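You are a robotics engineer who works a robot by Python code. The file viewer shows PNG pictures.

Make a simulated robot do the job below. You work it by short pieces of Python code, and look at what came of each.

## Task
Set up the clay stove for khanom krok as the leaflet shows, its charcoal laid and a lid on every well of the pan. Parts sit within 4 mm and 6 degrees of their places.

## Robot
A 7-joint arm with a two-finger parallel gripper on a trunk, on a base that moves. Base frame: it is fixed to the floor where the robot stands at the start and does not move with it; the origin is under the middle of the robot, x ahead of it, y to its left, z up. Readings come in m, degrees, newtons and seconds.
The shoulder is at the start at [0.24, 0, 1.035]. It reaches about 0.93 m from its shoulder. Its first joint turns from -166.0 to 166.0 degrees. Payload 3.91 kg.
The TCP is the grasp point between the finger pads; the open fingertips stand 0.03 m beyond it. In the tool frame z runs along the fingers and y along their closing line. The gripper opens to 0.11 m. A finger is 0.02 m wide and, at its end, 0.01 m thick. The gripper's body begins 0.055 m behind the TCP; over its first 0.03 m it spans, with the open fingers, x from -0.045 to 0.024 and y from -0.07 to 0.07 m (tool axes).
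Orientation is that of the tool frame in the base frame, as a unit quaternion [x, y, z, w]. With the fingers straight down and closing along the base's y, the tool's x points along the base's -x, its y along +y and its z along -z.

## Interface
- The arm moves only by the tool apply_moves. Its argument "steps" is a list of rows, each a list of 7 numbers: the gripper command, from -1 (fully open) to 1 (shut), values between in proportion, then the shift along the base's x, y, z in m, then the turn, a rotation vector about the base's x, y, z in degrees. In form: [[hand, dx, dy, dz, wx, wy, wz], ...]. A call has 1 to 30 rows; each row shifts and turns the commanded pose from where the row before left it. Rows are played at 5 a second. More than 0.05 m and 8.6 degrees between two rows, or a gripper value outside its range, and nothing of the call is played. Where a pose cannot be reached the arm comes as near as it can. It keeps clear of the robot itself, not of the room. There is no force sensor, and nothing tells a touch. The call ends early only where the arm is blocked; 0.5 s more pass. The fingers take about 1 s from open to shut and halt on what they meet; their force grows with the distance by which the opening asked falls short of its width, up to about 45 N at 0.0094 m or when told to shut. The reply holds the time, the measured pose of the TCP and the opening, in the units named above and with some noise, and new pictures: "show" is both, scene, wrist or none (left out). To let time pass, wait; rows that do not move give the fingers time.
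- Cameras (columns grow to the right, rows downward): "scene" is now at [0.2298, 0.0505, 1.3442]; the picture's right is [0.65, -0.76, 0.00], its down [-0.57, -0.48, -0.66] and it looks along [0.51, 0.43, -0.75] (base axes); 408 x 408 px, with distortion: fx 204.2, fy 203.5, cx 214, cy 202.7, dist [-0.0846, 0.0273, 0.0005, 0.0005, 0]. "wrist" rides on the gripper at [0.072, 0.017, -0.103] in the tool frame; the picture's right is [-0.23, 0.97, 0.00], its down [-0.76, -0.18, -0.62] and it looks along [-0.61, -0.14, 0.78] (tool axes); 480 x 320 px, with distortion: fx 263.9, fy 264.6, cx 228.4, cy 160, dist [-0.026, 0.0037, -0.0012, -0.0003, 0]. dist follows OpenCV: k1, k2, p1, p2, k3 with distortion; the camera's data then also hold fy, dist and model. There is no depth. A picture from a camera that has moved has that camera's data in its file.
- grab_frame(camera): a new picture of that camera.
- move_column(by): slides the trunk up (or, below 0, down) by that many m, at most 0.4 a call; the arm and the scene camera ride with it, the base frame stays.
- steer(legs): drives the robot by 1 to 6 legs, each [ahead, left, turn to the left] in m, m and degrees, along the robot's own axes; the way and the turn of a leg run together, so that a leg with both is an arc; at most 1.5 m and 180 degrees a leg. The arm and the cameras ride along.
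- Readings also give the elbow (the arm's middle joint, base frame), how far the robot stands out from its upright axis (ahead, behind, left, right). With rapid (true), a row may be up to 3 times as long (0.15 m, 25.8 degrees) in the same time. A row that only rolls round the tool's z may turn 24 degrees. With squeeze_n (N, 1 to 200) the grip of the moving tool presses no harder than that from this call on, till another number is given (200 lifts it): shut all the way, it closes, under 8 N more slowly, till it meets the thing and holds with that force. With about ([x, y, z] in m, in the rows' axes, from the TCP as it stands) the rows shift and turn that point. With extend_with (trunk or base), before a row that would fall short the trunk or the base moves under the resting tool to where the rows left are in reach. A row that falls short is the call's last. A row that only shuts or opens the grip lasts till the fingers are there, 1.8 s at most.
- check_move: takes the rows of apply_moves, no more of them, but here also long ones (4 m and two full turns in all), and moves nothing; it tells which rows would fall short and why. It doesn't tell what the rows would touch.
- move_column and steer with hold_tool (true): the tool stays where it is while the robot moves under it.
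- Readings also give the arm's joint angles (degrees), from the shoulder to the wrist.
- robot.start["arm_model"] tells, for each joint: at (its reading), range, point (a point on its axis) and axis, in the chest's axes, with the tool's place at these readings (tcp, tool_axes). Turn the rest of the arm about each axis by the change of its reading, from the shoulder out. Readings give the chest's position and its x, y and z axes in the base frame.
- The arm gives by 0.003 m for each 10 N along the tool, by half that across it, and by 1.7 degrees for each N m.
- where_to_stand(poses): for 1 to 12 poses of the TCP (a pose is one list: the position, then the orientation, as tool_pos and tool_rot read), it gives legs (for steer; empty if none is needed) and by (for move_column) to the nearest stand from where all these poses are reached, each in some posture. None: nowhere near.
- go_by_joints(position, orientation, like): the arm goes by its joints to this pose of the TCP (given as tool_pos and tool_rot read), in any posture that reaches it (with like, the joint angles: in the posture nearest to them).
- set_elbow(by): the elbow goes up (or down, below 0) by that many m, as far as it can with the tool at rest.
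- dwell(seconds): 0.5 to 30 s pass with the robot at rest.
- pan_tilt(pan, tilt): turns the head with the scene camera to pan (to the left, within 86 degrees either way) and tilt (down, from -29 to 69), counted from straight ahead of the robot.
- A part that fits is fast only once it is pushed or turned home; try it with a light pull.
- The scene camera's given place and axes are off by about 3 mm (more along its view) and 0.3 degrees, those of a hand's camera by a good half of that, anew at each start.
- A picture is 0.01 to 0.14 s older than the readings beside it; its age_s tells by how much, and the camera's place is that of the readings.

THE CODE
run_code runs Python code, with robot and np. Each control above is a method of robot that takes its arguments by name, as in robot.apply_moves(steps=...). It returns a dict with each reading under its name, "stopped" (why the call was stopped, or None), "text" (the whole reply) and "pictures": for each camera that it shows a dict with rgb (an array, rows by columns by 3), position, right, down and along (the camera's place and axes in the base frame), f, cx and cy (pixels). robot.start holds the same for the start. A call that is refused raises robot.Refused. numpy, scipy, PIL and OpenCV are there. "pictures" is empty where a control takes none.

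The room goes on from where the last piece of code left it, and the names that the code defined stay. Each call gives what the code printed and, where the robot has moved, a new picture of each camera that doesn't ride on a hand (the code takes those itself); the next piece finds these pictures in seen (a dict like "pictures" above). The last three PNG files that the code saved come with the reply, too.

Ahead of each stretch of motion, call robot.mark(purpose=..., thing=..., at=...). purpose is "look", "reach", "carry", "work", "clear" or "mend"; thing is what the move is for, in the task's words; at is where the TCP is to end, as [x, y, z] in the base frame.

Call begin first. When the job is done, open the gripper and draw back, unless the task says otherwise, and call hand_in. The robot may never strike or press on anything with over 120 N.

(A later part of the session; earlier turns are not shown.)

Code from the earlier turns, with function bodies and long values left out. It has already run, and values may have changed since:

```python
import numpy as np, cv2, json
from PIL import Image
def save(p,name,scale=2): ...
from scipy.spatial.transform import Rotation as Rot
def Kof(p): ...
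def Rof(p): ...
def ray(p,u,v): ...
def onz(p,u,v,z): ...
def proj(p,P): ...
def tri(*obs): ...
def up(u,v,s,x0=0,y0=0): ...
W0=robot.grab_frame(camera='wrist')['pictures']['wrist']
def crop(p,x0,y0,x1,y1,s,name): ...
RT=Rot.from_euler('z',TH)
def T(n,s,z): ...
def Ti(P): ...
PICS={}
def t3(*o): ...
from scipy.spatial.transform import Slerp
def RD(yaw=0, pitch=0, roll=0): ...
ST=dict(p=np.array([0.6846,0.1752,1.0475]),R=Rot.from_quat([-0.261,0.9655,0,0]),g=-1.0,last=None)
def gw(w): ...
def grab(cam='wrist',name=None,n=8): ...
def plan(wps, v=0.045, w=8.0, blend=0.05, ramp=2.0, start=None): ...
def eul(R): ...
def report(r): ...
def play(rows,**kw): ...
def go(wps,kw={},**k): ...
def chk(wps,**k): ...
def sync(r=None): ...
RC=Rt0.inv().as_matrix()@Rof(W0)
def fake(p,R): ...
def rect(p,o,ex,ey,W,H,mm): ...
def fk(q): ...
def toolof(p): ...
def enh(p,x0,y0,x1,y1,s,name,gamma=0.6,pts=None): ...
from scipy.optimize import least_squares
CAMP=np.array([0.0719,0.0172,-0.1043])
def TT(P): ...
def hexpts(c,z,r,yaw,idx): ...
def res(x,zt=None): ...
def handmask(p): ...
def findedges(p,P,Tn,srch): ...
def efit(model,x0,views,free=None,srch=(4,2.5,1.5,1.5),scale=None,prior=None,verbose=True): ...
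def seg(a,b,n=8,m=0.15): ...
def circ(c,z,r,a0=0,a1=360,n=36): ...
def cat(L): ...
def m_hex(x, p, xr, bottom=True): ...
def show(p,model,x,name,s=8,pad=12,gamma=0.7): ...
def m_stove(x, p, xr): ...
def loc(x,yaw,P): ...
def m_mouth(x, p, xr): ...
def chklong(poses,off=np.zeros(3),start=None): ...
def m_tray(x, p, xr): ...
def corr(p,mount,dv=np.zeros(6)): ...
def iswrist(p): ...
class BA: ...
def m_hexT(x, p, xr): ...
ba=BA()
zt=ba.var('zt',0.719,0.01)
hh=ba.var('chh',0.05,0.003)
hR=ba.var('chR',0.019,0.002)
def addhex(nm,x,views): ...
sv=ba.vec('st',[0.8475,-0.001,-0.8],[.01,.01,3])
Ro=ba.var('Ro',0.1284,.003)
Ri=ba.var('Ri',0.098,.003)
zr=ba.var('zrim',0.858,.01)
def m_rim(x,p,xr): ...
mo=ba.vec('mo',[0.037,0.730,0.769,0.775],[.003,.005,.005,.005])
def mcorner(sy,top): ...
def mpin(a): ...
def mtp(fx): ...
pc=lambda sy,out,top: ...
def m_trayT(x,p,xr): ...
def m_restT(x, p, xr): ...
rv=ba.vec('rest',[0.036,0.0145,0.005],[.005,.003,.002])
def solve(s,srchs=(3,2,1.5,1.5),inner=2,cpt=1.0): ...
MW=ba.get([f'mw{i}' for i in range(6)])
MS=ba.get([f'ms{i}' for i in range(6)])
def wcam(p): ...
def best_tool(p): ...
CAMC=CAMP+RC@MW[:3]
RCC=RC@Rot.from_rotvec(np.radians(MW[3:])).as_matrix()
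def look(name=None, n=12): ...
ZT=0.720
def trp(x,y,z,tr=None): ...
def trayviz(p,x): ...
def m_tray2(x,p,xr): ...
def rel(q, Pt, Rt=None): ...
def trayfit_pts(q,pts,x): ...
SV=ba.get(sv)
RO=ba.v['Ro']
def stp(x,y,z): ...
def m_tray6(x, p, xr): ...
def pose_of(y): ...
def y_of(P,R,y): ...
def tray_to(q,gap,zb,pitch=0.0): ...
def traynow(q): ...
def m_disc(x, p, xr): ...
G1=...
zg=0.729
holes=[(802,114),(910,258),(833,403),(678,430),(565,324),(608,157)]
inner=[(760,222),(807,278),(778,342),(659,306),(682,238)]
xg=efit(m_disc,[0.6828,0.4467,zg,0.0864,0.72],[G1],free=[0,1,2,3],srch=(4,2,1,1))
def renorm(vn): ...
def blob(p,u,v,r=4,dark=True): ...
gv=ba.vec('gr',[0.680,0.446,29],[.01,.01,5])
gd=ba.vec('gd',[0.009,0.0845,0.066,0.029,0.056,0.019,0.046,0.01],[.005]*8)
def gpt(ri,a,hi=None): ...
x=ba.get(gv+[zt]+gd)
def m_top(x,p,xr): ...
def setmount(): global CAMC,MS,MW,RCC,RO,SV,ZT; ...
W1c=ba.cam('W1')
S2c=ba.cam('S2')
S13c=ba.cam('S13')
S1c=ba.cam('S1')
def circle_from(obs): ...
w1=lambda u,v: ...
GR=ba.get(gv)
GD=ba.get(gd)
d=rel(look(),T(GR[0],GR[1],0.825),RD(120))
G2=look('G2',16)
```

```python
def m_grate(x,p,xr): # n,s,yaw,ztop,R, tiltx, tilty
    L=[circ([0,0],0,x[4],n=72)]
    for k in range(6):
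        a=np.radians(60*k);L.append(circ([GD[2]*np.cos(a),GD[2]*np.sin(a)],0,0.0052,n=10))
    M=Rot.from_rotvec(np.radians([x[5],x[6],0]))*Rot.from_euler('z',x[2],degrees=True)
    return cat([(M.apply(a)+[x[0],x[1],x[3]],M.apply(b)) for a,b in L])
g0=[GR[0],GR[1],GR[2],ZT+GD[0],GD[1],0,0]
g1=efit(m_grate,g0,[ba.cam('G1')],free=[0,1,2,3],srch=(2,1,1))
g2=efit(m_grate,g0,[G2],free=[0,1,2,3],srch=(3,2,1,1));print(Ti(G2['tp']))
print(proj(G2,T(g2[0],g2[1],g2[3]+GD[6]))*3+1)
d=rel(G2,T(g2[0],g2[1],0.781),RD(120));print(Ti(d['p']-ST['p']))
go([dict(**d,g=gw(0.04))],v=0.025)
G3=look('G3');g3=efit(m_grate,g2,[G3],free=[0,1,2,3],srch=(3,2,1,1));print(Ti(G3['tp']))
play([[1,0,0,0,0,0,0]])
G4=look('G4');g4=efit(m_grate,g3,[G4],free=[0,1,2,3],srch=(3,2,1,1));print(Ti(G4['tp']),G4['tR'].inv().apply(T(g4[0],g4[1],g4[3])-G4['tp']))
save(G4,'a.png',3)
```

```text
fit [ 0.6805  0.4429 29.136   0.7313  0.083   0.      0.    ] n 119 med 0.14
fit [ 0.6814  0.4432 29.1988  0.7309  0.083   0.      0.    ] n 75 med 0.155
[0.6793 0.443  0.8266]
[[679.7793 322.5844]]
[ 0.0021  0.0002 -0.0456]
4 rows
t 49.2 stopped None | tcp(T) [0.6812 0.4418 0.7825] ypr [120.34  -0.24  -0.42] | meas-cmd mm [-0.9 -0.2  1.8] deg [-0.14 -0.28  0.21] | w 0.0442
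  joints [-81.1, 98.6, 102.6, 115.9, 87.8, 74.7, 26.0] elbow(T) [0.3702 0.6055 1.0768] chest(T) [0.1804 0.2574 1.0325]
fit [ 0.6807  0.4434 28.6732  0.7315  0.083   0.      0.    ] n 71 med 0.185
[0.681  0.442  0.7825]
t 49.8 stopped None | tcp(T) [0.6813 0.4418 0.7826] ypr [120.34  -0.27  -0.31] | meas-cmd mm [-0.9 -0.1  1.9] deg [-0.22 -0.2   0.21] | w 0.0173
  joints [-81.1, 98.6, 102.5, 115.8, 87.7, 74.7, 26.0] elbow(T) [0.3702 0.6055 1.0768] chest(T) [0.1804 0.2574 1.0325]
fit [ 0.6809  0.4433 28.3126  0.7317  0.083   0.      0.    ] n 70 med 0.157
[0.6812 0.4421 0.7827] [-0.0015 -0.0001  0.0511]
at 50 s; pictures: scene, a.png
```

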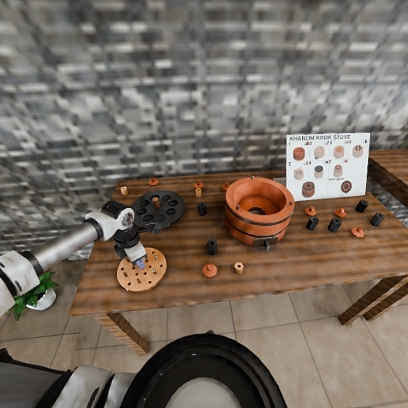

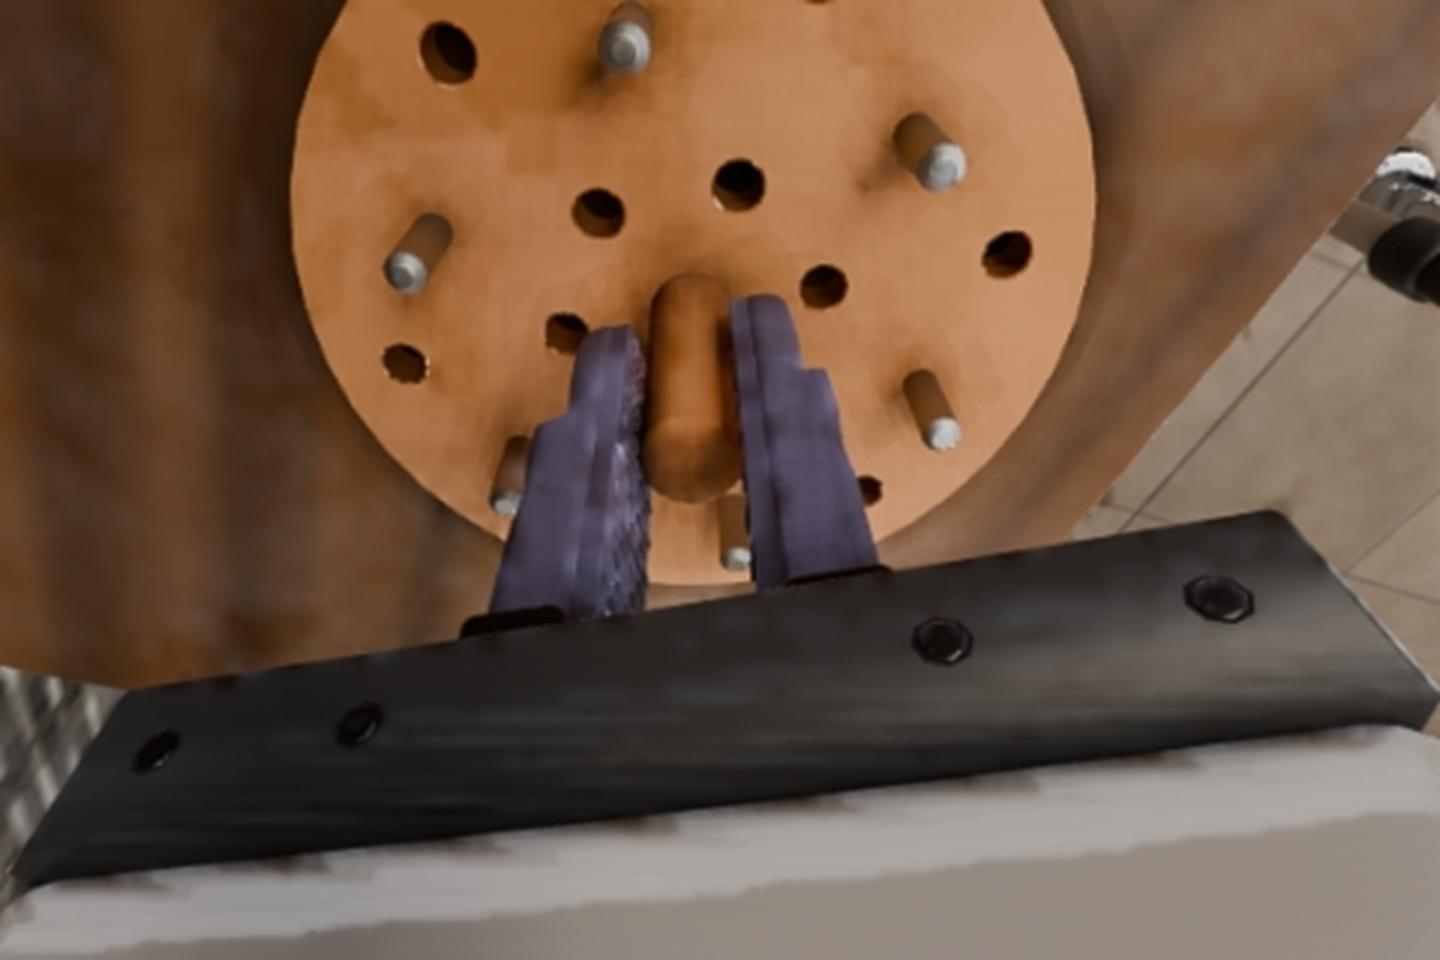

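```python
hp=G4['tR'].inv().apply(T(g4[0],g4[1],g4[3])-G4['tp']);hR_=G4['tR'].inv()*RT*Rot.from_euler('z',28.4,degrees=True)
Rw=RT*Rot.from_euler('z',SV[2]+30,degrees=True);Rt=Rw*hR_.inv()
d=rel(G4,T(SV[0],SV[1],0.855)-Rt.apply(hp),Rt);e=Ti(d['p']);p0=Ti(ST['p']);print(e,eul(d['R']))
wps=[dict(p=T(p0[0],p0[1]-0.005,0.86),v=0.035,b=0.06),dict(p=T(0.745,0.27,0.968),b=0.1),dict(p=T(e[0],e[1],0.968),R=d['R'],b=0.025),dict(p=d['p'],v=0.022)]
rows=plan(wps);P=np.array([Ti(ST['p']+np.sum(np.array(rows)[:i+1,1:4],0)) for i in range(len(rows))]);print(np.c_[P,np.hypot(P[:,0]-SV[0],P[:,1]-SV[1])])
c=robot.check_move(steps=rows);print(c['text'])
```

```text
[ 0.846  -0.0043  0.9041] [120.47   0.01  -0.25]
[[ 0.6822  0.4414  0.7892  0.4731]
 [ 0.6822  0.4398  0.8146  0.4716]
 [ 0.6845  0.4318  0.8476  0.4633]
 [ 0.6936  0.4066  0.8781  0.4365]
 [ 0.7067  0.3718  0.9021  0.3993]
 [ 0.7201  0.3362  0.9248  0.3612]
 [ 0.7342  0.2986  0.9435  0.3211]
 [ 0.7489  0.2591  0.9572  0.279 ]
 [ 0.764   0.2183  0.9653  0.2355]
 [ 0.7793  0.1768  0.968   0.1913]
 [ 0.7946  0.1353  0.968   0.147 ]
 [ 0.8099  0.0937  0.968   0.1027]
 [ 0.8252  0.0521  0.968   0.0584]
 [ 0.8405  0.0106  0.967   0.0141]
 [ 0.8459 -0.0041  0.947   0.0017]
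 [ 0.846  -0.0043  0.9254  0.0019]
 [ 0.846  -0.0043  0.9094  0.0019]
 [ 0.846  -0.0043  0.9041  0.0019]]
every row is in reach
at 50 s; pictures: scene
```

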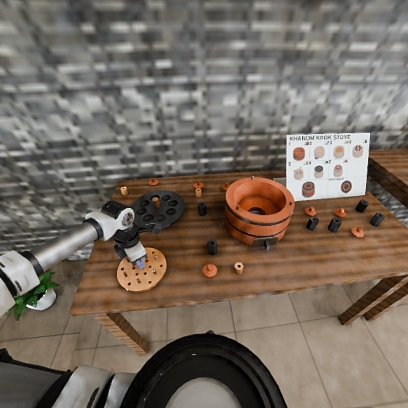

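```python
robot.mark(purpose='carry',thing='grate',at=list(T(SV[0],SV[1],0.85)))
play(rows)
G5=look('G5',16);S14=grab('scene','S14',12);save(G5,'a.png',3)
P=Ti(G5['tp']+G5['tR'].apply(hp));yw=(RT.inv()*G5['tR']*hR_).as_euler('ZYX',degrees=True)[0];print(P,yw)
g5=efit(m_grate,[P[0],P[1],yw,P[2],GD[1],0,0],[G5],free=[0,1,2,3,5,6],srch=(3,2,1,1))
def m_rim2(x,p,xr): return cat([circ(x,x[2],x[4],n=90)])
r5=efit(m_rim2,[SV[0],SV[1],0.8575,RO,0.0978],[G5],free=[0,1,2],srch=(4,2,1,1))
enh(G5,60,0,420,215,4,'b.png',0.8,np.r_[proj(G5,m_grate(g5,G5,g5)[0]),proj(G5,m_rim2(r5,G5,r5)[0])]);
```

```text
t 54.1 stopped None | tcp(T) [ 0.8456 -0.0038  0.9038] ypr [120.45  -0.     0.  ] | meas-cmd mm [-0.4  0.5 -0.3] deg [-0.14  0.21 -0.02] | w 0.0172
  joints [-10.6, 103.2, 96.8, 71.1, 75.4, 88.0, 0.1] elbow(T) [0.6342 0.2898 1.1115] chest(T) [0.181  0.2569 1.0351]
[ 0.8454 -0.0033  0.8529] 28.43147084338475
fit [ 0.8454 -0.0033 28.5302  0.8533  0.083   0.0819  0.2085] n 68 med 0.159
fit [ 0.8428 -0.0025  0.8587  0.1285  0.0978] n 40 med 0.131
at 54 s; pictures: scene, a.png, b.png
```

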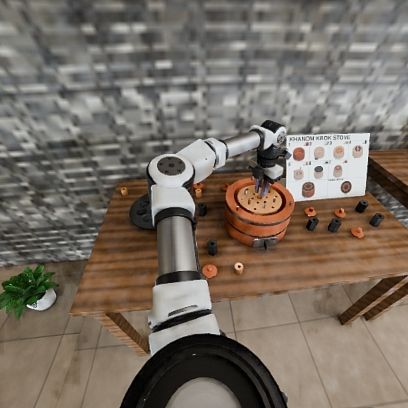

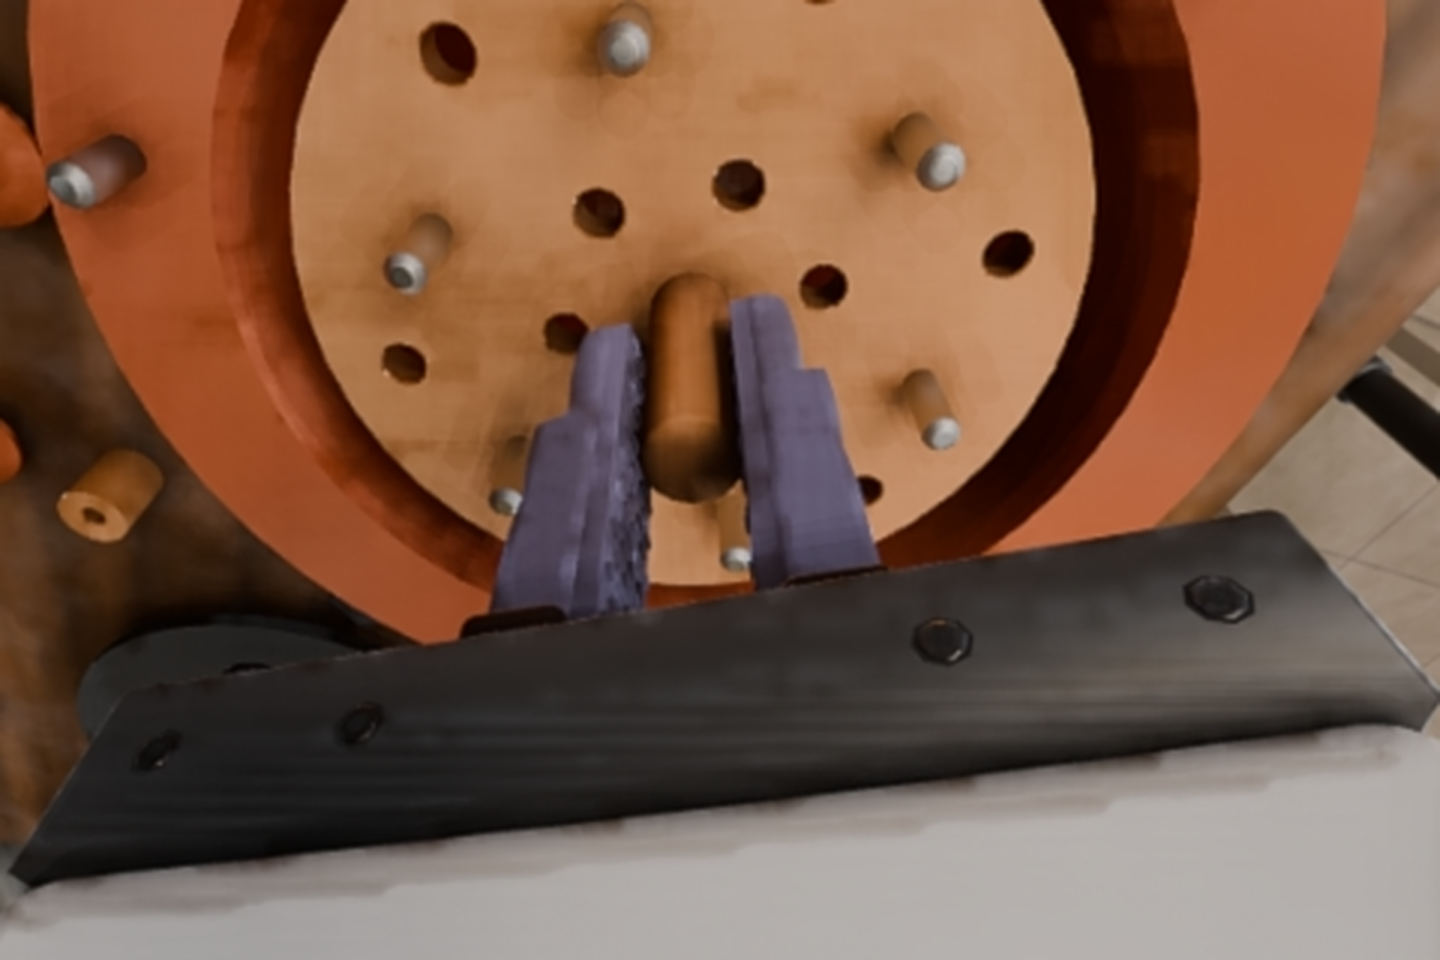

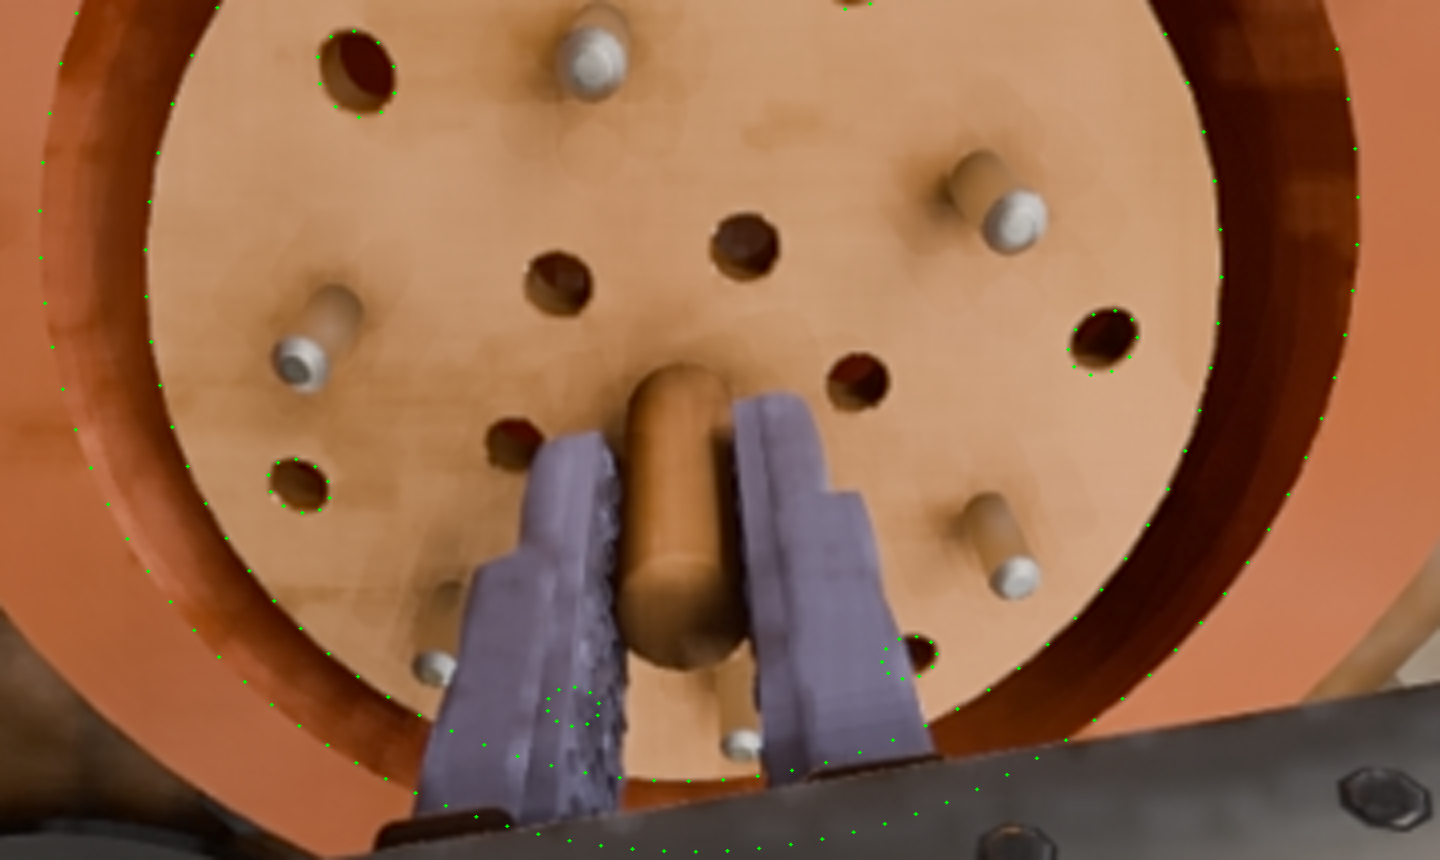

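```python
def over(q,box,s,name,curves,gamma=0.8):
    a=enh(q,*box,s,None,gamma)
    for P,col in curves:
        for u,v in proj(q,P): cv2.circle(a,(int(((u-box[0]+.5)*s-.5)*16),int(((v-box[1]+.5)*s-.5)*16)),24,col,-1,cv2.LINE_AA,4)
    Image.fromarray(a).save(name)
cv=[(TT(circ(SV,z,r,n=48)[0]),c) for z,r,c in [(0.793,0.082,(0,255,0)),(0.785,0.086,(0,255,255)),(0.772,0.0975,(0,0,255)),(0.77,0.036,(255,255,255))]]
over(W1c,(305,50,480,200),7,'a.png',cv);over(S13c,(228,174,292,220),18,'b.png',cv);over(S1c,(308,182,380,240),16,'c.png',cv)
```

```text
at 54 s; pictures: a.png, b.png, c.png
```

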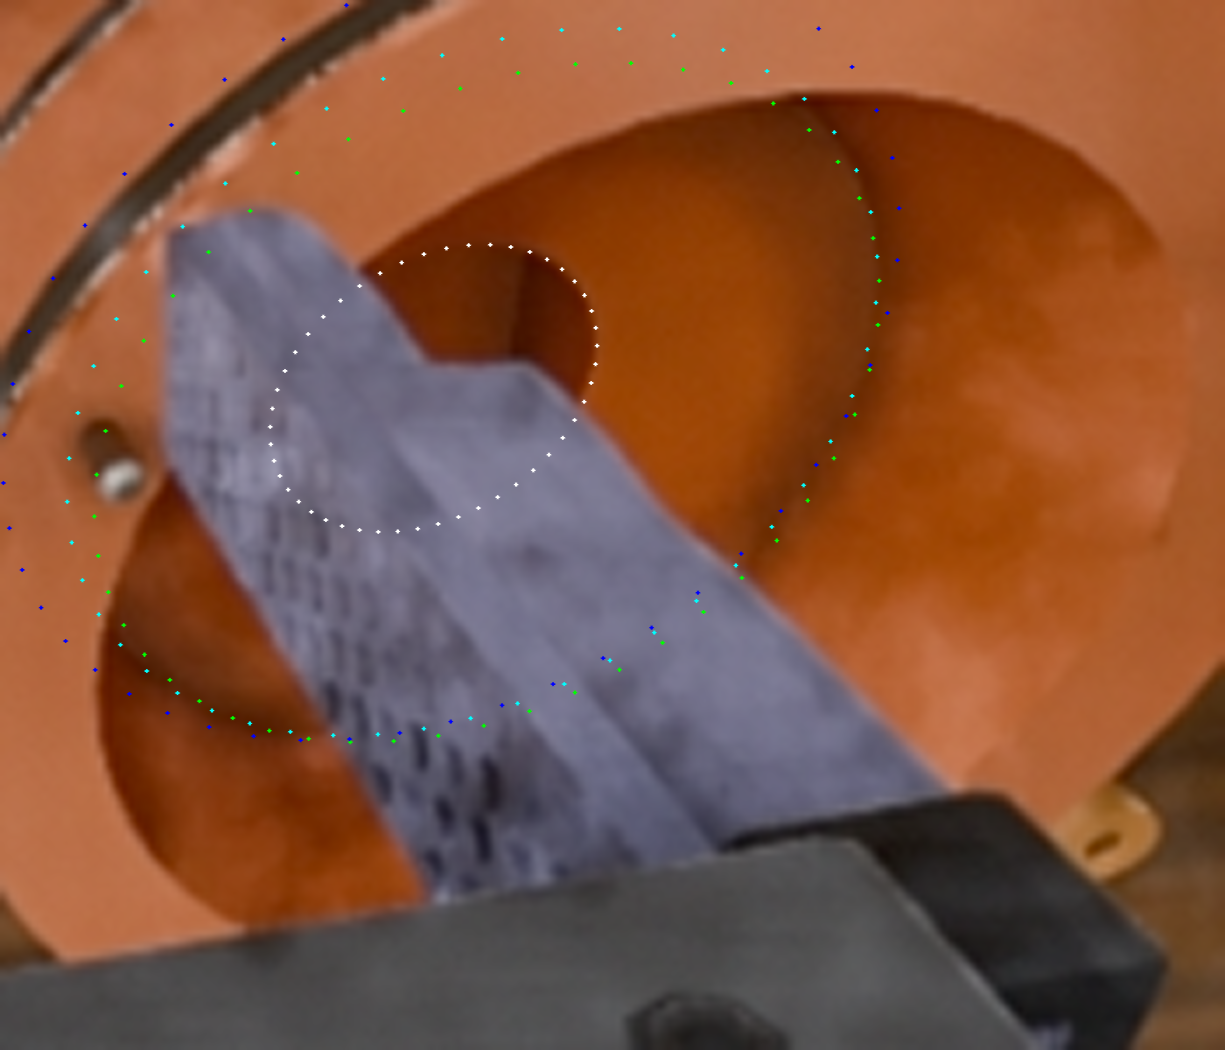

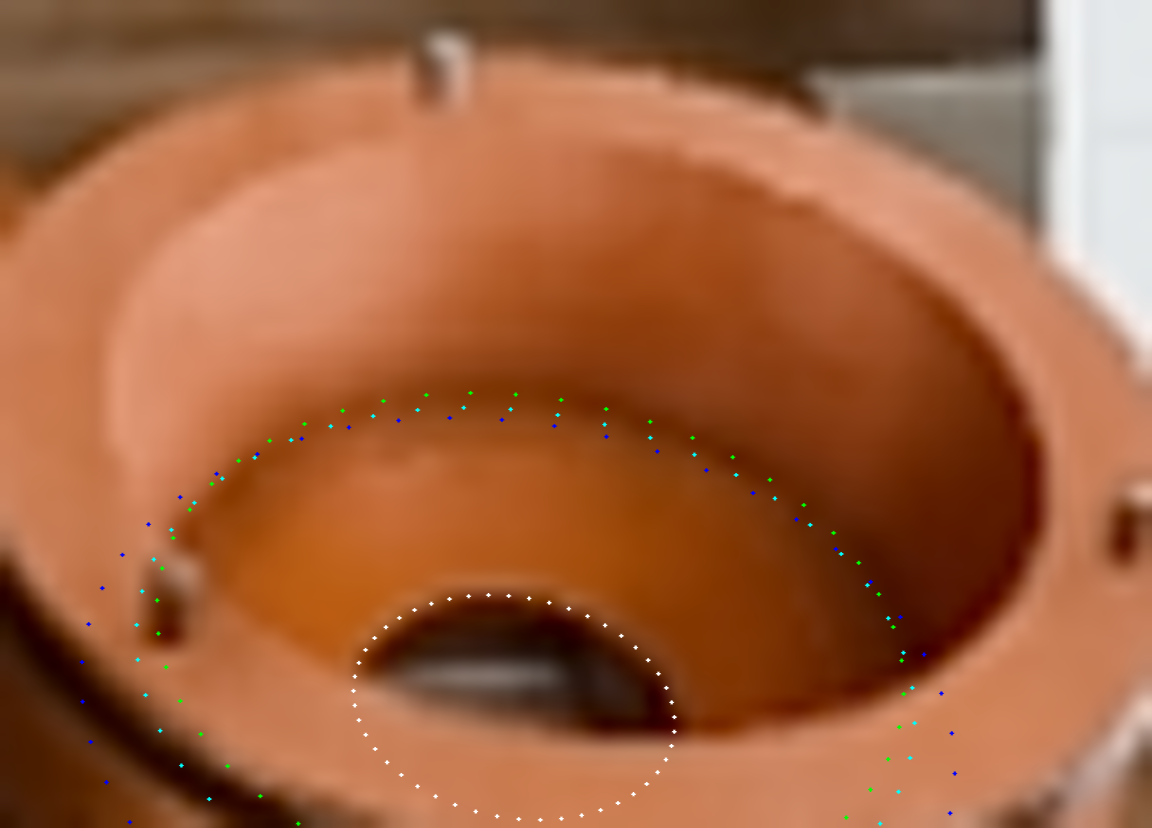

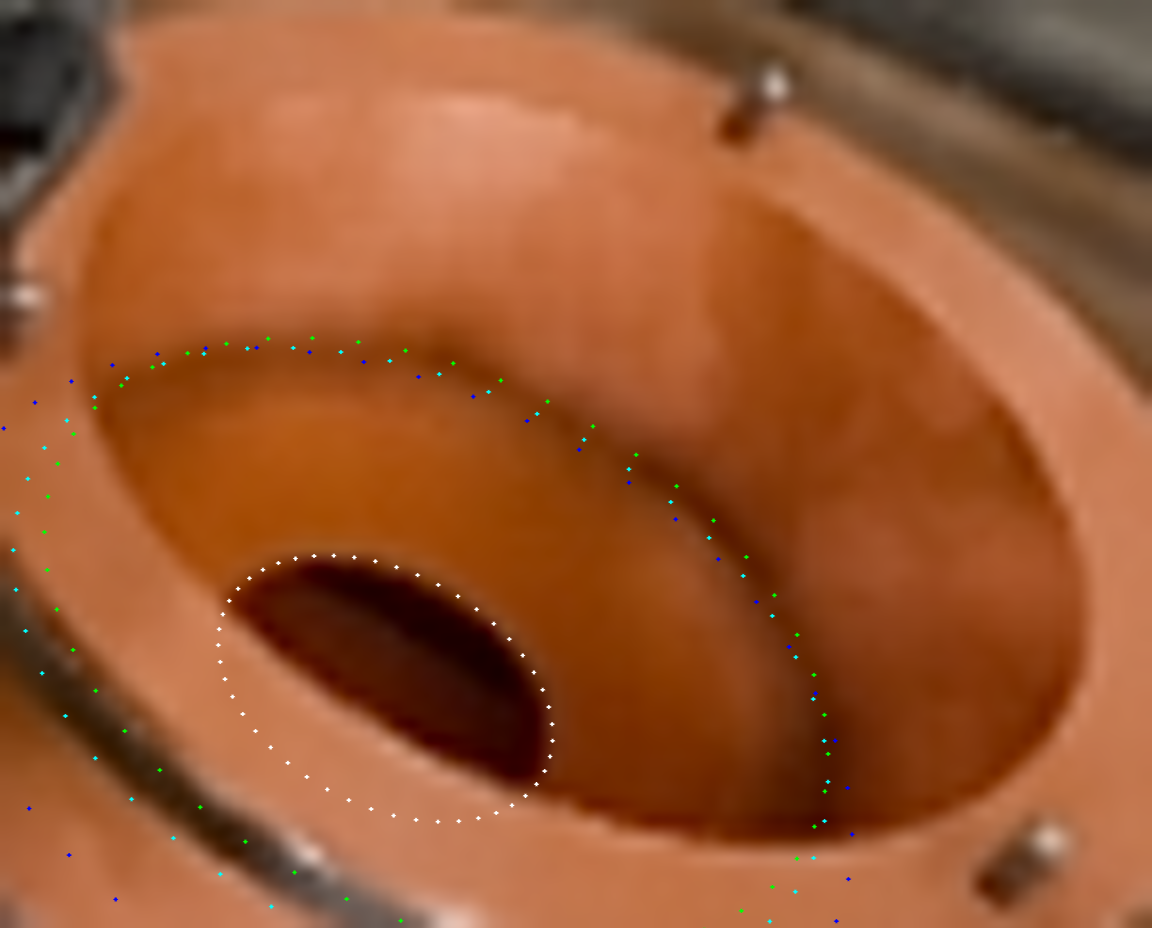

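```python
dz=0.794-(g5[3]-GD[0])
go([dict(p=ST['p']+T(r5[0]-g5[0]+0.0004,r5[1]-g5[1],dz*0.3),v=0.015,b=0.01),dict(p=ST['p']+T(r5[0]-g5[0]+0.0004,r5[1]-g5[1],dz),v=0.015)])
def gratenow(q,free=(0,1,2,3,5,6)):
    P=Ti(q['tp']+q['tR'].apply(hp));yw=(RT.inv()*q['tR']*hR_).as_euler('ZYX',degrees=True)[0];print('rigid',P,yw)
    g=efit(m_grate,[P[0],P[1],yw,P[2],GD[1],0,0],[q],free=free,srch=(2,1,1))
    r=efit(m_rim2,[SV[0],SV[1],0.858,RO,0.0978],[q],free=[0,1,2],srch=(5,3,1.5,1))
    return g,r
G6=look('G6',16);g6,r6=gratenow(G6)
enh(G6,0,0,480,240,3,'a.png',0.7,np.r_[proj(G6,m_grate(g6,G6,g6)[0]),proj(G6,m_rim2(r6,G6,r6)[0])]);
```

```text
6 rows
t 55.7 stopped None | tcp(T) [ 0.8424 -0.0036  0.8581] ypr [120.34  -0.     0.  ] | meas-cmd mm [-1.4 -0.1  1.9] deg [-0.14  0.21 -0.13] | w 0.0172
  joints [-11.1, 99.9, 99.2, 73.0, 77.9, 84.3, -1.0] elbow(T) [0.6386 0.2902 1.0909] chest(T) [0.181  0.2568 1.0351]
rigid [ 0.843  -0.0025  0.8065] 28.384493228205212
fit [ 0.843  -0.0024 28.5431  0.8065  0.083   0.1307  0.2817] n 71 med 0.139
fit [ 0.8426 -0.0021  0.8594  0.1285  0.0978] n 27 med 0.131
at 56 s; pictures: scene, a.png
```

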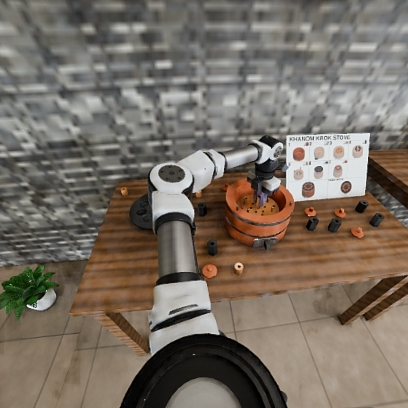

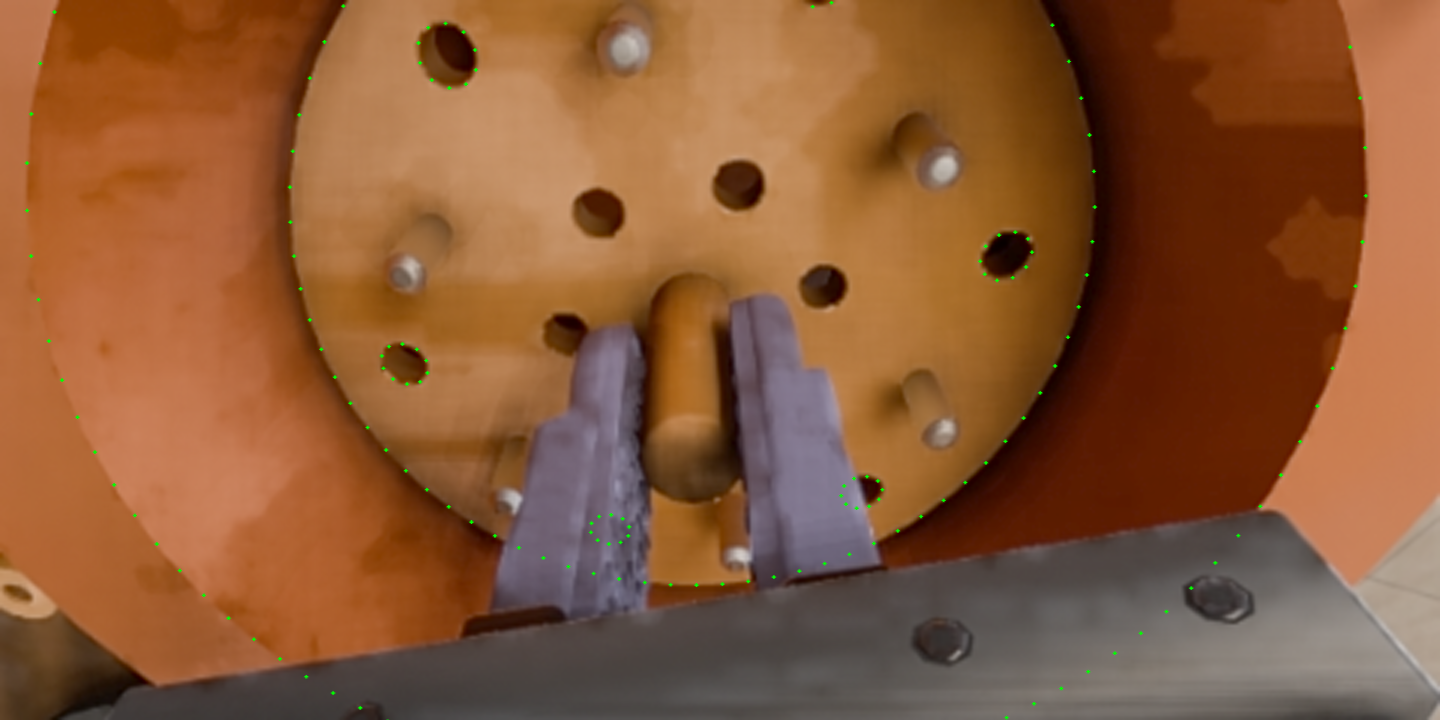

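```python
go([dict(p=ST['p']+T(-0.0002,0,-0.009))],v=0.005)
G7=look('G7',16);g7,r7=gratenow(G7);print('below rim',r6[2]-g6[3],r7[2]-g7[3])
```

```text
4 rows
t 56.6 stopped None | tcp(T) [ 0.8433 -0.0033  0.8509] ypr [120.34  -0.22  -0.06] | meas-cmd mm [-0.3  0.2  3.7] deg [-0.3   0.04 -0.13] | w 0.0172
  joints [-11.2, 99.4, 99.4, 73.2, 78.3, 83.7, -1.0] elbow(T) [0.6344 0.29   1.0885] chest(T) [0.1813 0.259  1.0345]
rigid [ 0.843  -0.0014  0.8003] 28.315073783291535
fit [ 0.843  -0.0013 28.5553  0.8003  0.083  -0.0605  0.0222] n 72 med 0.119
fit [ 0.8425 -0.0018  0.8585  0.1285  0.0978] n 23 med 0.129
below rim 0.05294760556063682 0.05822576801036339
at 57 s; pictures: scene
```

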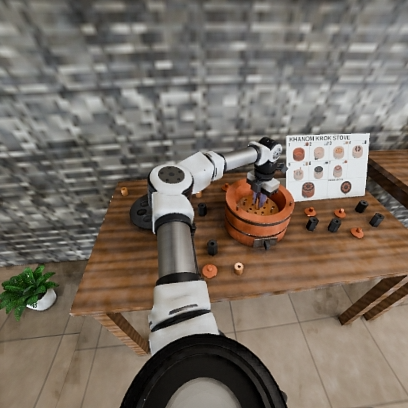

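```python
def toolray(u,v):
    x=cv2.undistortPointsIter(np.array([[[u,v]]],float),Kof(W0),np.array(W0['dist'],float),None,None,(3,50,1e-9))[0,0]
    return CAMC,RCC@np.array([x[0],x[1],1.])
for nm,(u,v) in dict(Rtip_in=(771,292),Rtip_out=(825,288),Rstep_in=(848,358),Rstep_out=(875,358),Rbase_out=(943,552),Rbase_in=(818,580),Ltip_in=(592,335),Ltip_out=(545,342),Lstep_in=(527,420),Lstep_out=(492,433),Lbase_out=(434,620)).items():
    o,d=toolray(*up(u,v,3));print(nm,[(o+d*(x-o[0])/d[0]).round(4) for x in (0.009,0.011,0.013)])
Sa=ba.cam('S13');Sb=ba.cam('S3')
c=Ti(onz(Sb,*up(426,632,3),0.7695));print(c)
best=None
for y in range(0,60,10):
    x=efit(m_hex,[c[0],c[1],0.7695,0.0497,0.0189,y],[Sa,Sb,ba.cam('S0')],free=[0,1,5],srch=(1.5,1),verbose=False);e=np.mean(np.minimum(abs(efit.fun),1));print(x,e)
```

```text
Rtip_in [array([0.009 , 0.0173, 0.0308]), array([0.011 , 0.0173, 0.0267]), array([0.013 , 0.0172, 0.0225])]
Rtip_out [array([0.009 , 0.0268, 0.0279]), array([0.011 , 0.0265, 0.0239]), array([0.013 , 0.0262, 0.0198])]
Rstep_in [array([0.009 , 0.027 , 0.0029]), array([ 0.011 ,  0.0266, -0.0004]), array([ 0.013 ,  0.0263, -0.0037])]
Rstep_out [array([0.009 , 0.0308, 0.0014]), array([ 0.011 ,  0.0304, -0.0018]), array([ 0.013 ,  0.0299, -0.0051])]
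Rbase_out [array([ 0.009 ,  0.0305, -0.041 ]), array([ 0.011,  0.03 , -0.043]), array([ 0.013 ,  0.0296, -0.0449])]
Rbase_in [array([ 0.009 ,  0.0165, -0.0422]), array([ 0.011 ,  0.0165, -0.0441]), array([ 0.013 ,  0.0165, -0.046 ])]
Ltip_in [array([ 0.009 , -0.0168,  0.0288]), array([ 0.011 , -0.0158,  0.0247]), array([ 0.013 , -0.0148,  0.0206])]
Ltip_out [array([ 0.009 , -0.0263,  0.03  ]), array([ 0.011 , -0.025 ,  0.0259]), array([ 0.013 , -0.0237,  0.0218])]
Lstep_in [array([ 0.009 , -0.0255,  0.0034]), array([ 0.011 , -0.0242,  0.0001]), array([ 0.013 , -0.0229, -0.0032])]
Lstep_out [array([ 0.009 , -0.0313,  0.0016]), array([ 0.011 , -0.0298, -0.0017]), array([ 0.013 , -0.0283, -0.0049])]
Lbase_out [array([ 0.009 , -0.0307, -0.0387]), array([ 0.011 , -0.0292, -0.0407]), array([ 0.013 , -0.0278, -0.0427])]
[0.9261 0.2069 0.7695]
[ 0.9257  0.2119  0.7695  0.0497  0.0189 16.1508] 0.1964577200610057
[ 0.9257  0.2118  0.7695  0.0497  0.0189 16.6789] 0.20024989387244632
[ 0.9257  0.2118  0.7695  0.0497  0.0189 17.0524] 0.20840883776395272
[ 0.9255  0.212   0.7695  0.0497  0.0189 22.5734] 0.2315772261428757
[ 0.9254  0.2117  0.7695  0.0497  0.0189 35.5828] 0.2655337484752948
[ 0.9255  0.2116  0.7695  0.0497  0.0189 38.2728] 0.270388583645758
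at 57 s; pictures: none, as the robot has not moved
```

```python
HEX=dict(C0=[0.7221,0.1941,4.9],C1=[0.9257,0.212,17.])
for nm in ('C2','C3','C4','C5'): HEX[nm]=list(ba.get([nm+f'_{i}' for i in range(3)]))
print(HEX)
CHH=0.0497;CHR=0.0189
robot.mark(purpose='clear',thing='grate',at=list(T(SV[0],SV[1],0.92)))
play([[gw(0.05),0,0,0.002,0,0,0],[gw(0.05),0,0,0,0,0,0]])
G8=look('G8',16);g8=efit(m_grate,g7,[G8],free=[0,1,2,3,5,6],srch=(3,2,1,1));r8=efit(m_rim2,r7,[G8],free=[0,1,2],srch=(3,2,1,1))
p0=Ti(ST['p']);h=HEX['C0']
wps=[dict(p=T(p0[0],p0[1],0.935),v=0.035,b=0.04),dict(p=T(h[0]+0.008,h[1]-0.012,0.935),R=RD(h[2]+60+6),g=gw(0.06),b=0.06),dict(p=T(h[0],h[1],0.82),R=RD(h[2]+60),v=0.035)]
def pathpts(rows):
    P=np.array([Ti(ST['p']+np.sum(np.array(rows)[:i+1,1:4],0)) for i in range(len(rows))]);return np.c_[P,np.hypot(P[:,0]-SV[0],P[:,1]-SV[1])]
rows=plan(wps);print(pathpts(rows))
c=robot.check_move(steps=rows);print(c['text'])
if 'every row' in c['text']:
    robot.mark(purpose='reach',thing='charcoal',at=list(T(h[0],h[1],0.778)))
    play(rows);H=look('C0a');save(H,'a.png',3);S15=grab('scene','S15');crop(S15,210,170,310,270,10,'b.png')
```

```text
{'C0': [0.7221, 0.1941, 4.9], 'C1': [0.9257, 0.212, 17.0], 'C2': [np.float64(0.7779090817554318), np.float64(-0.224475030650773), np.float64(5.454760909868613)], 'C3': [np.float64(0.7562380689810796), np.float64(-0.3121986778425516), np.float64(31.759497205719033)], 'C4': [np.float64(0.7552045332293567), np.float64(-0.5159352514603579), np.float64(5.520327786934829)], 'C5': [np.float64(0.8410120737067105), np.float64(-0.5063643533146361), np.float64(49.26381912956047)]}
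t 57.9 stopped None | tcp(T) [ 0.8438 -0.0027  0.8485] ypr [120.34  -0.22  -0.06] | meas-cmd mm [ 0.2  0.8 -0.7] deg [-0.3   0.04 -0.13] | w 0.0504
  joints [-11.3, 99.2, 99.6, 73.3, 78.4, 83.5, -1.0] elbow(T) [0.6394 0.2913 1.085 ] chest(T) [0.1816 0.259  1.0342]
fit [ 0.8432 -0.0007 28.7195  0.8003  0.083  -0.0844  0.2094] n 79 med 0.235
fit [ 0.8427 -0.0013  0.8586  0.1285  0.0978] n 19 med 0.133
[[ 0.8436 -0.0035  0.8573  0.0012]
 [ 0.8436 -0.0035  0.8817  0.0012]
 [ 0.8418 -0.0006  0.9149  0.0037]
 [ 0.8312  0.0168  0.9329  0.0238]
 [ 0.8147  0.0438  0.935   0.0555]
 [ 0.797   0.0727  0.935   0.0893]
 [ 0.7794  0.1015  0.935   0.1232]
 [ 0.7617  0.1304  0.935   0.157 ]
 [ 0.7462  0.1558  0.9306  0.1867]
 [ 0.7343  0.175   0.9158  0.2094]
 [ 0.7268  0.187   0.8856  0.2235]
 [ 0.7243  0.1907  0.8522  0.228 ]
 [ 0.7227  0.1933  0.8281  0.231 ]
 [ 0.7221  0.1941  0.82    0.232 ]]
every row is in reach
t 61.3 stopped None | tcp(T) [0.7228 0.1956 0.8208] ypr [65.27 -0.39  0.26] | meas-cmd mm [0.7 1.5 0.8] deg [-0.25  0.4   0.37] | w 0.0604
  joints [-49.0, 96.6, 95.6, 114.7, 86.0, 82.2, 49.6] elbow(T) [0.543  0.5043 1.0744] chest(T) [0.1815 0.259  1.0342]
at 61 s; pictures: scene, a.png, b.png
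```

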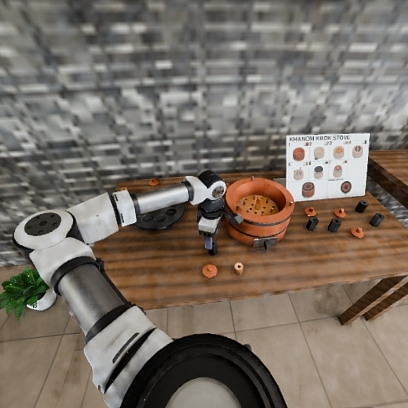

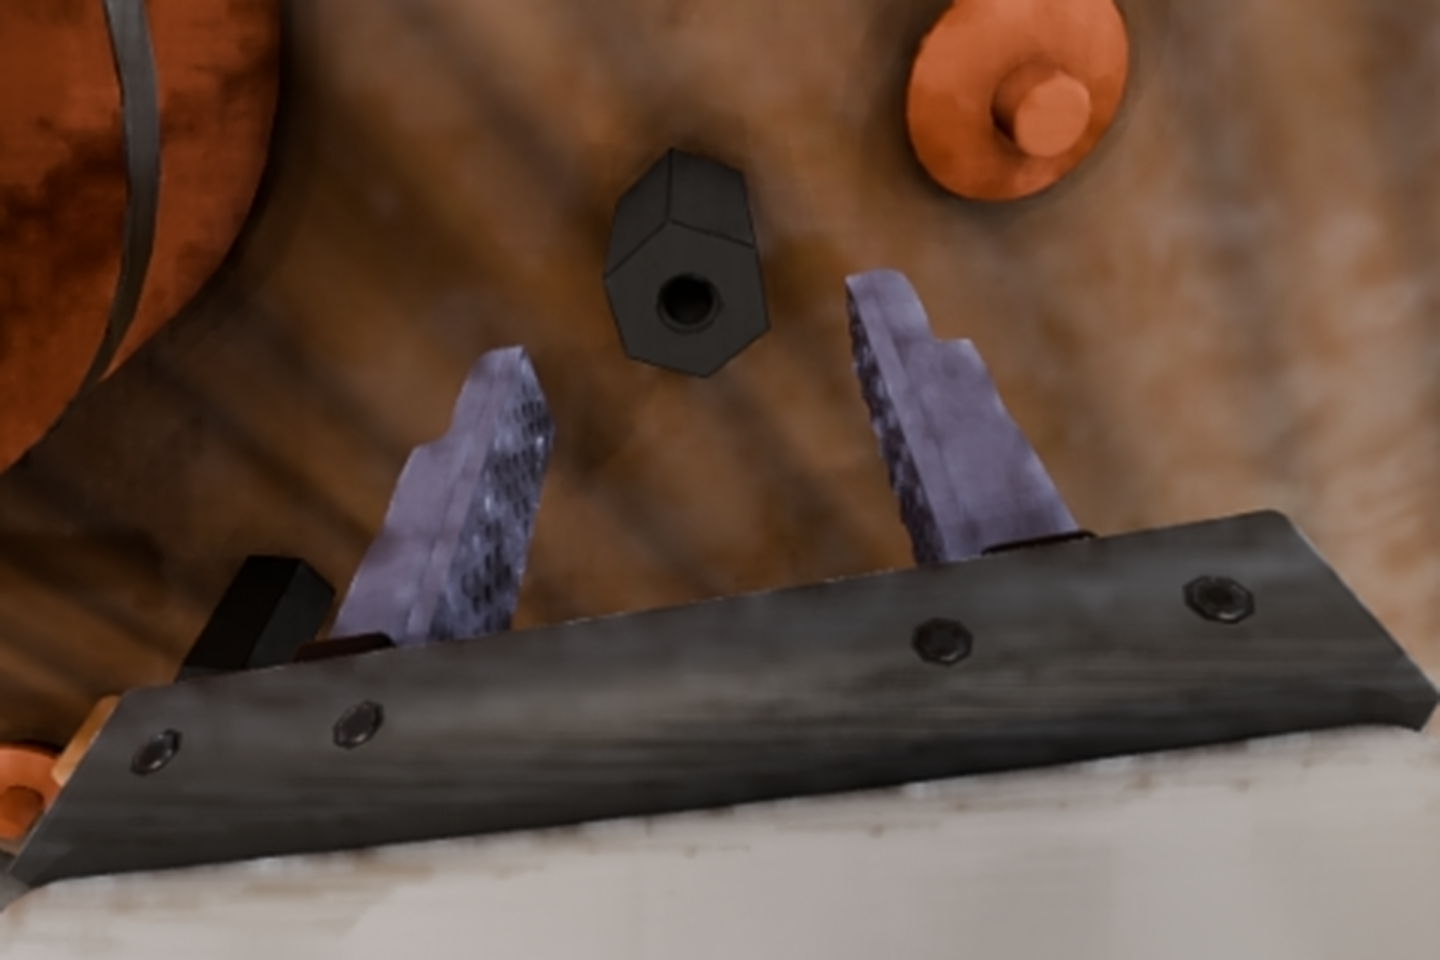

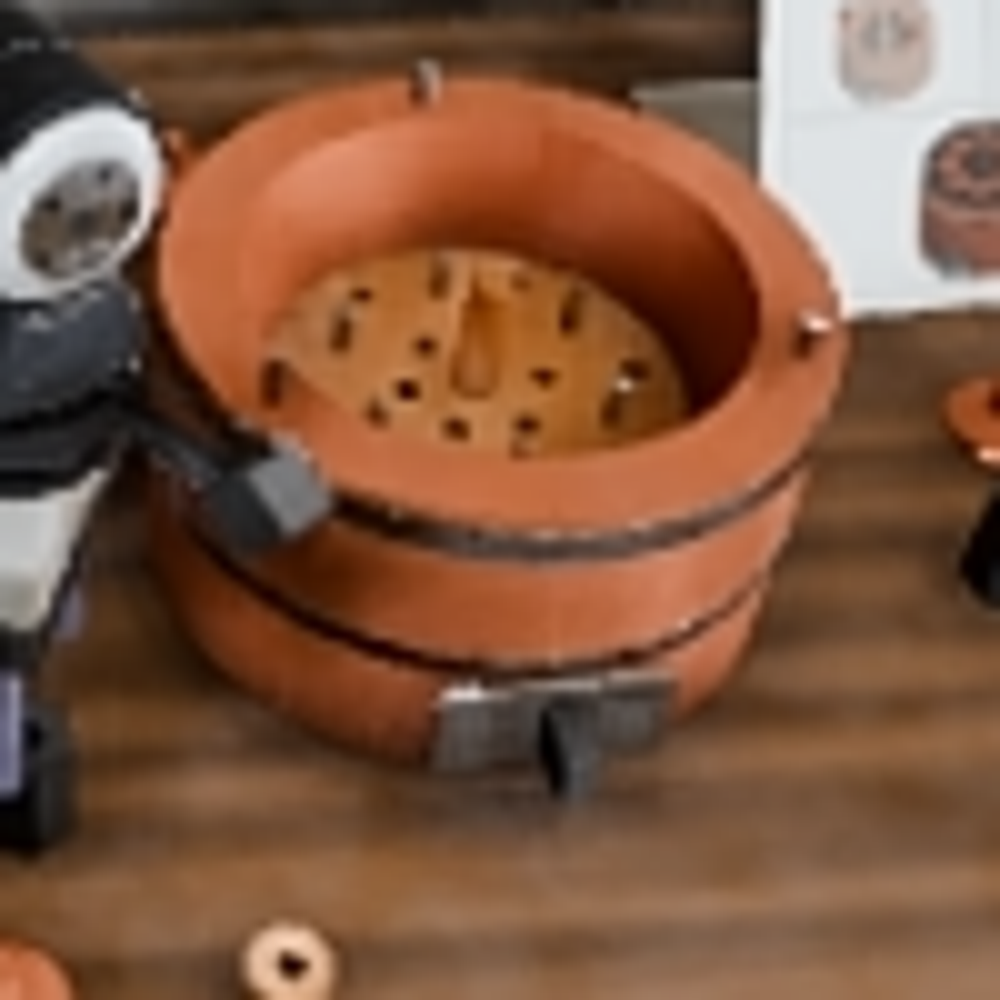

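```python
def hexfit(q,x0,srch=(6,3,1.5,1),free=(0,1,2,5)):
    return efit(m_hex,x0,[q],free=free,srch=srch)
def near(a,b,per): return a+per*np.round((b-a)/per)
def grip_hex(nm,q,psi):
    global hp,hR_
    h=HEX[nm];x=hexfit(q,[h[0],h[1],ZT+CHH,CHH,CHR,h[2]]);med=np.median(abs(efit.fun));n=len(efit.fun)
    assert med<0.25 and n>40 and abs(x[2]-ZT-CHH)<0.004,(x,med,n)
    yw=near(x[5],psi,60)
    d=rel(q,T(x[0],x[1],x[2]+0.008),RD(yw));print('  step',Ti(d['p']-ST['p']),yw)
    go([dict(**d,g=gw(0.05))],v=0.025)
    play([[1,0,0,0,0,0,0]],squeeze_n=25)
    q2=look(nm+'b');x2=hexfit(q2,x,(4,2,1))
    hp=q2['tR'].inv().apply(T(x2[0],x2[1],x2[2]-CHH)-q2['tp']);hR_=q2['tR'].inv()*RT*Rot.from_euler('z',near(x2[5],yw,60),degrees=True)
    print('  bottom in tool',hp);return q2
GRS=np.array([0.8435,-0.002,28.6,0.7998])
def pinpos(g,th): 
    a=np.radians(near(g[2]+30,th,60));return np.array([g[0]+GD[4]*np.cos(a),g[1]+GD[4]*np.sin(a),g[3]])
def hex_target(q,P,psi):
    Rw=RT*Rot.from_euler('z',psi,degrees=True);Rt=Rw*hR_.inv();return rel(q,T(*P)-Rt.apply(hp),Rt)
def carry_in(q,d,zs=0.955,v=0.045,vdown=0.025):
    p0=Ti(ST['p']);e=Ti(d['p']);u=(e-p0)[:2];L=np.linalg.norm(u);u/=L
    r0=np.hypot(*(p0[:2]-SV[:2]));k=float(np.clip(r0-0.235,0,0.12))
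    R1=Slerp([0,1],Rot.concatenate([ST['R'],d['R']]))(0.25)
    wps=[dict(p=T(p0[0],p0[1],p0[2]+0.065),v=0.035,b=0.03)] if k>0.02 else []
    wps+=[dict(p=T(*(p0[:2]+u*k),zs),R=R1 if k>0.02 else ST['R'],v=0.04,b=0.05),dict(p=T(e[0],e[1],zs),R=d['R'],b=0.025),dict(p=d['p'],v=vdown)]
    return plan(wps,v=v)
def safe(rows,below,rad=0.04,ztop=0.8725):
    P=pathpts(rows);P=np.vstack([P,(P[1:]+P[:-1])/2]);m=(P[:,3]<RO+rad)&(P[:,3]>0.085)
    gap=(P[m,2]-below-ztop).min() if m.any() else 1
    c=robot.check_move(steps=rows[:30]);print('  rows',len(rows),'gap over rim',round(gap,3),c['text']);return gap>0.008 and 'every row' in c['text']
q=grip_hex('C0',H,64.9)
P=pinpos(GRS,60);d=hex_target(q,P+[0,0,0.030],SV[2]+60)
rows=carry_in(q,d)
if safe(rows,hp[2]):
    robot.mark(purpose='carry',thing='charcoal',at=list(T(P[0],P[1],P[2]+hp[2])))
    play(rows);H=look('C0c',16);save(H,'a.png',3)
```

```text
fit [0.7226 0.1947 0.7707 0.0497 0.0189 4.4426] n 64 med 0.175
  step [-0.0004 -0.001  -0.0422] 64.44260309008068
4 rows
t 62.5 stopped None | tcp(T) [0.7223 0.1919 0.7778] ypr [64.3   0.25  0.07] | meas-cmd mm [ 0.6 -1.2 -0. ] deg [0.1  0.29 0.15] | w 0.0504
  joints [-47.7, 93.8, 100.4, 114.3, 90.9, 79.2, 49.4] elbow(T) [0.5484 0.5001 1.0532] chest(T) [0.1815 0.259  1.0343]
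t 64.1 stopped None | tcp(T) [0.7223 0.192  0.7778] ypr [64.3   0.17  0.16] | meas-cmd mm [ 0.5 -1.1 -0. ] deg [0.07 0.4  0.15] | w 0.0322
  joints [-47.7, 93.8, 100.4, 114.3, 90.9, 79.2, 49.4] elbow(T) [0.5459 0.5007 1.0519] chest(T) [0.1815 0.259  1.0342]
fit [0.7235 0.1938 0.77   0.0497 0.0189 3.8526] n 40 med 0.115
  bottom in tool [-0.001   0.0001  0.0576]
  rows 14 gap over rim 0.025 every row is in reach
t 67.2 stopped None | tcp(T) [0.8712 0.0441 0.886 ] ypr [59.43  0.32  0.  ] | meas-cmd mm [ 0.8 -0.3 -1.4] deg [0.16 0.18 0.4 ] | w 0.0322
  joints [-15.1, 99.1, 94.0, 70.2, 80.2, 89.5, 66.0] elbow(T) [0.6332 0.3175 1.0912] chest(T) [0.1816 0.259  1.0342]
at 67 s; pictures: scene, a.png
```

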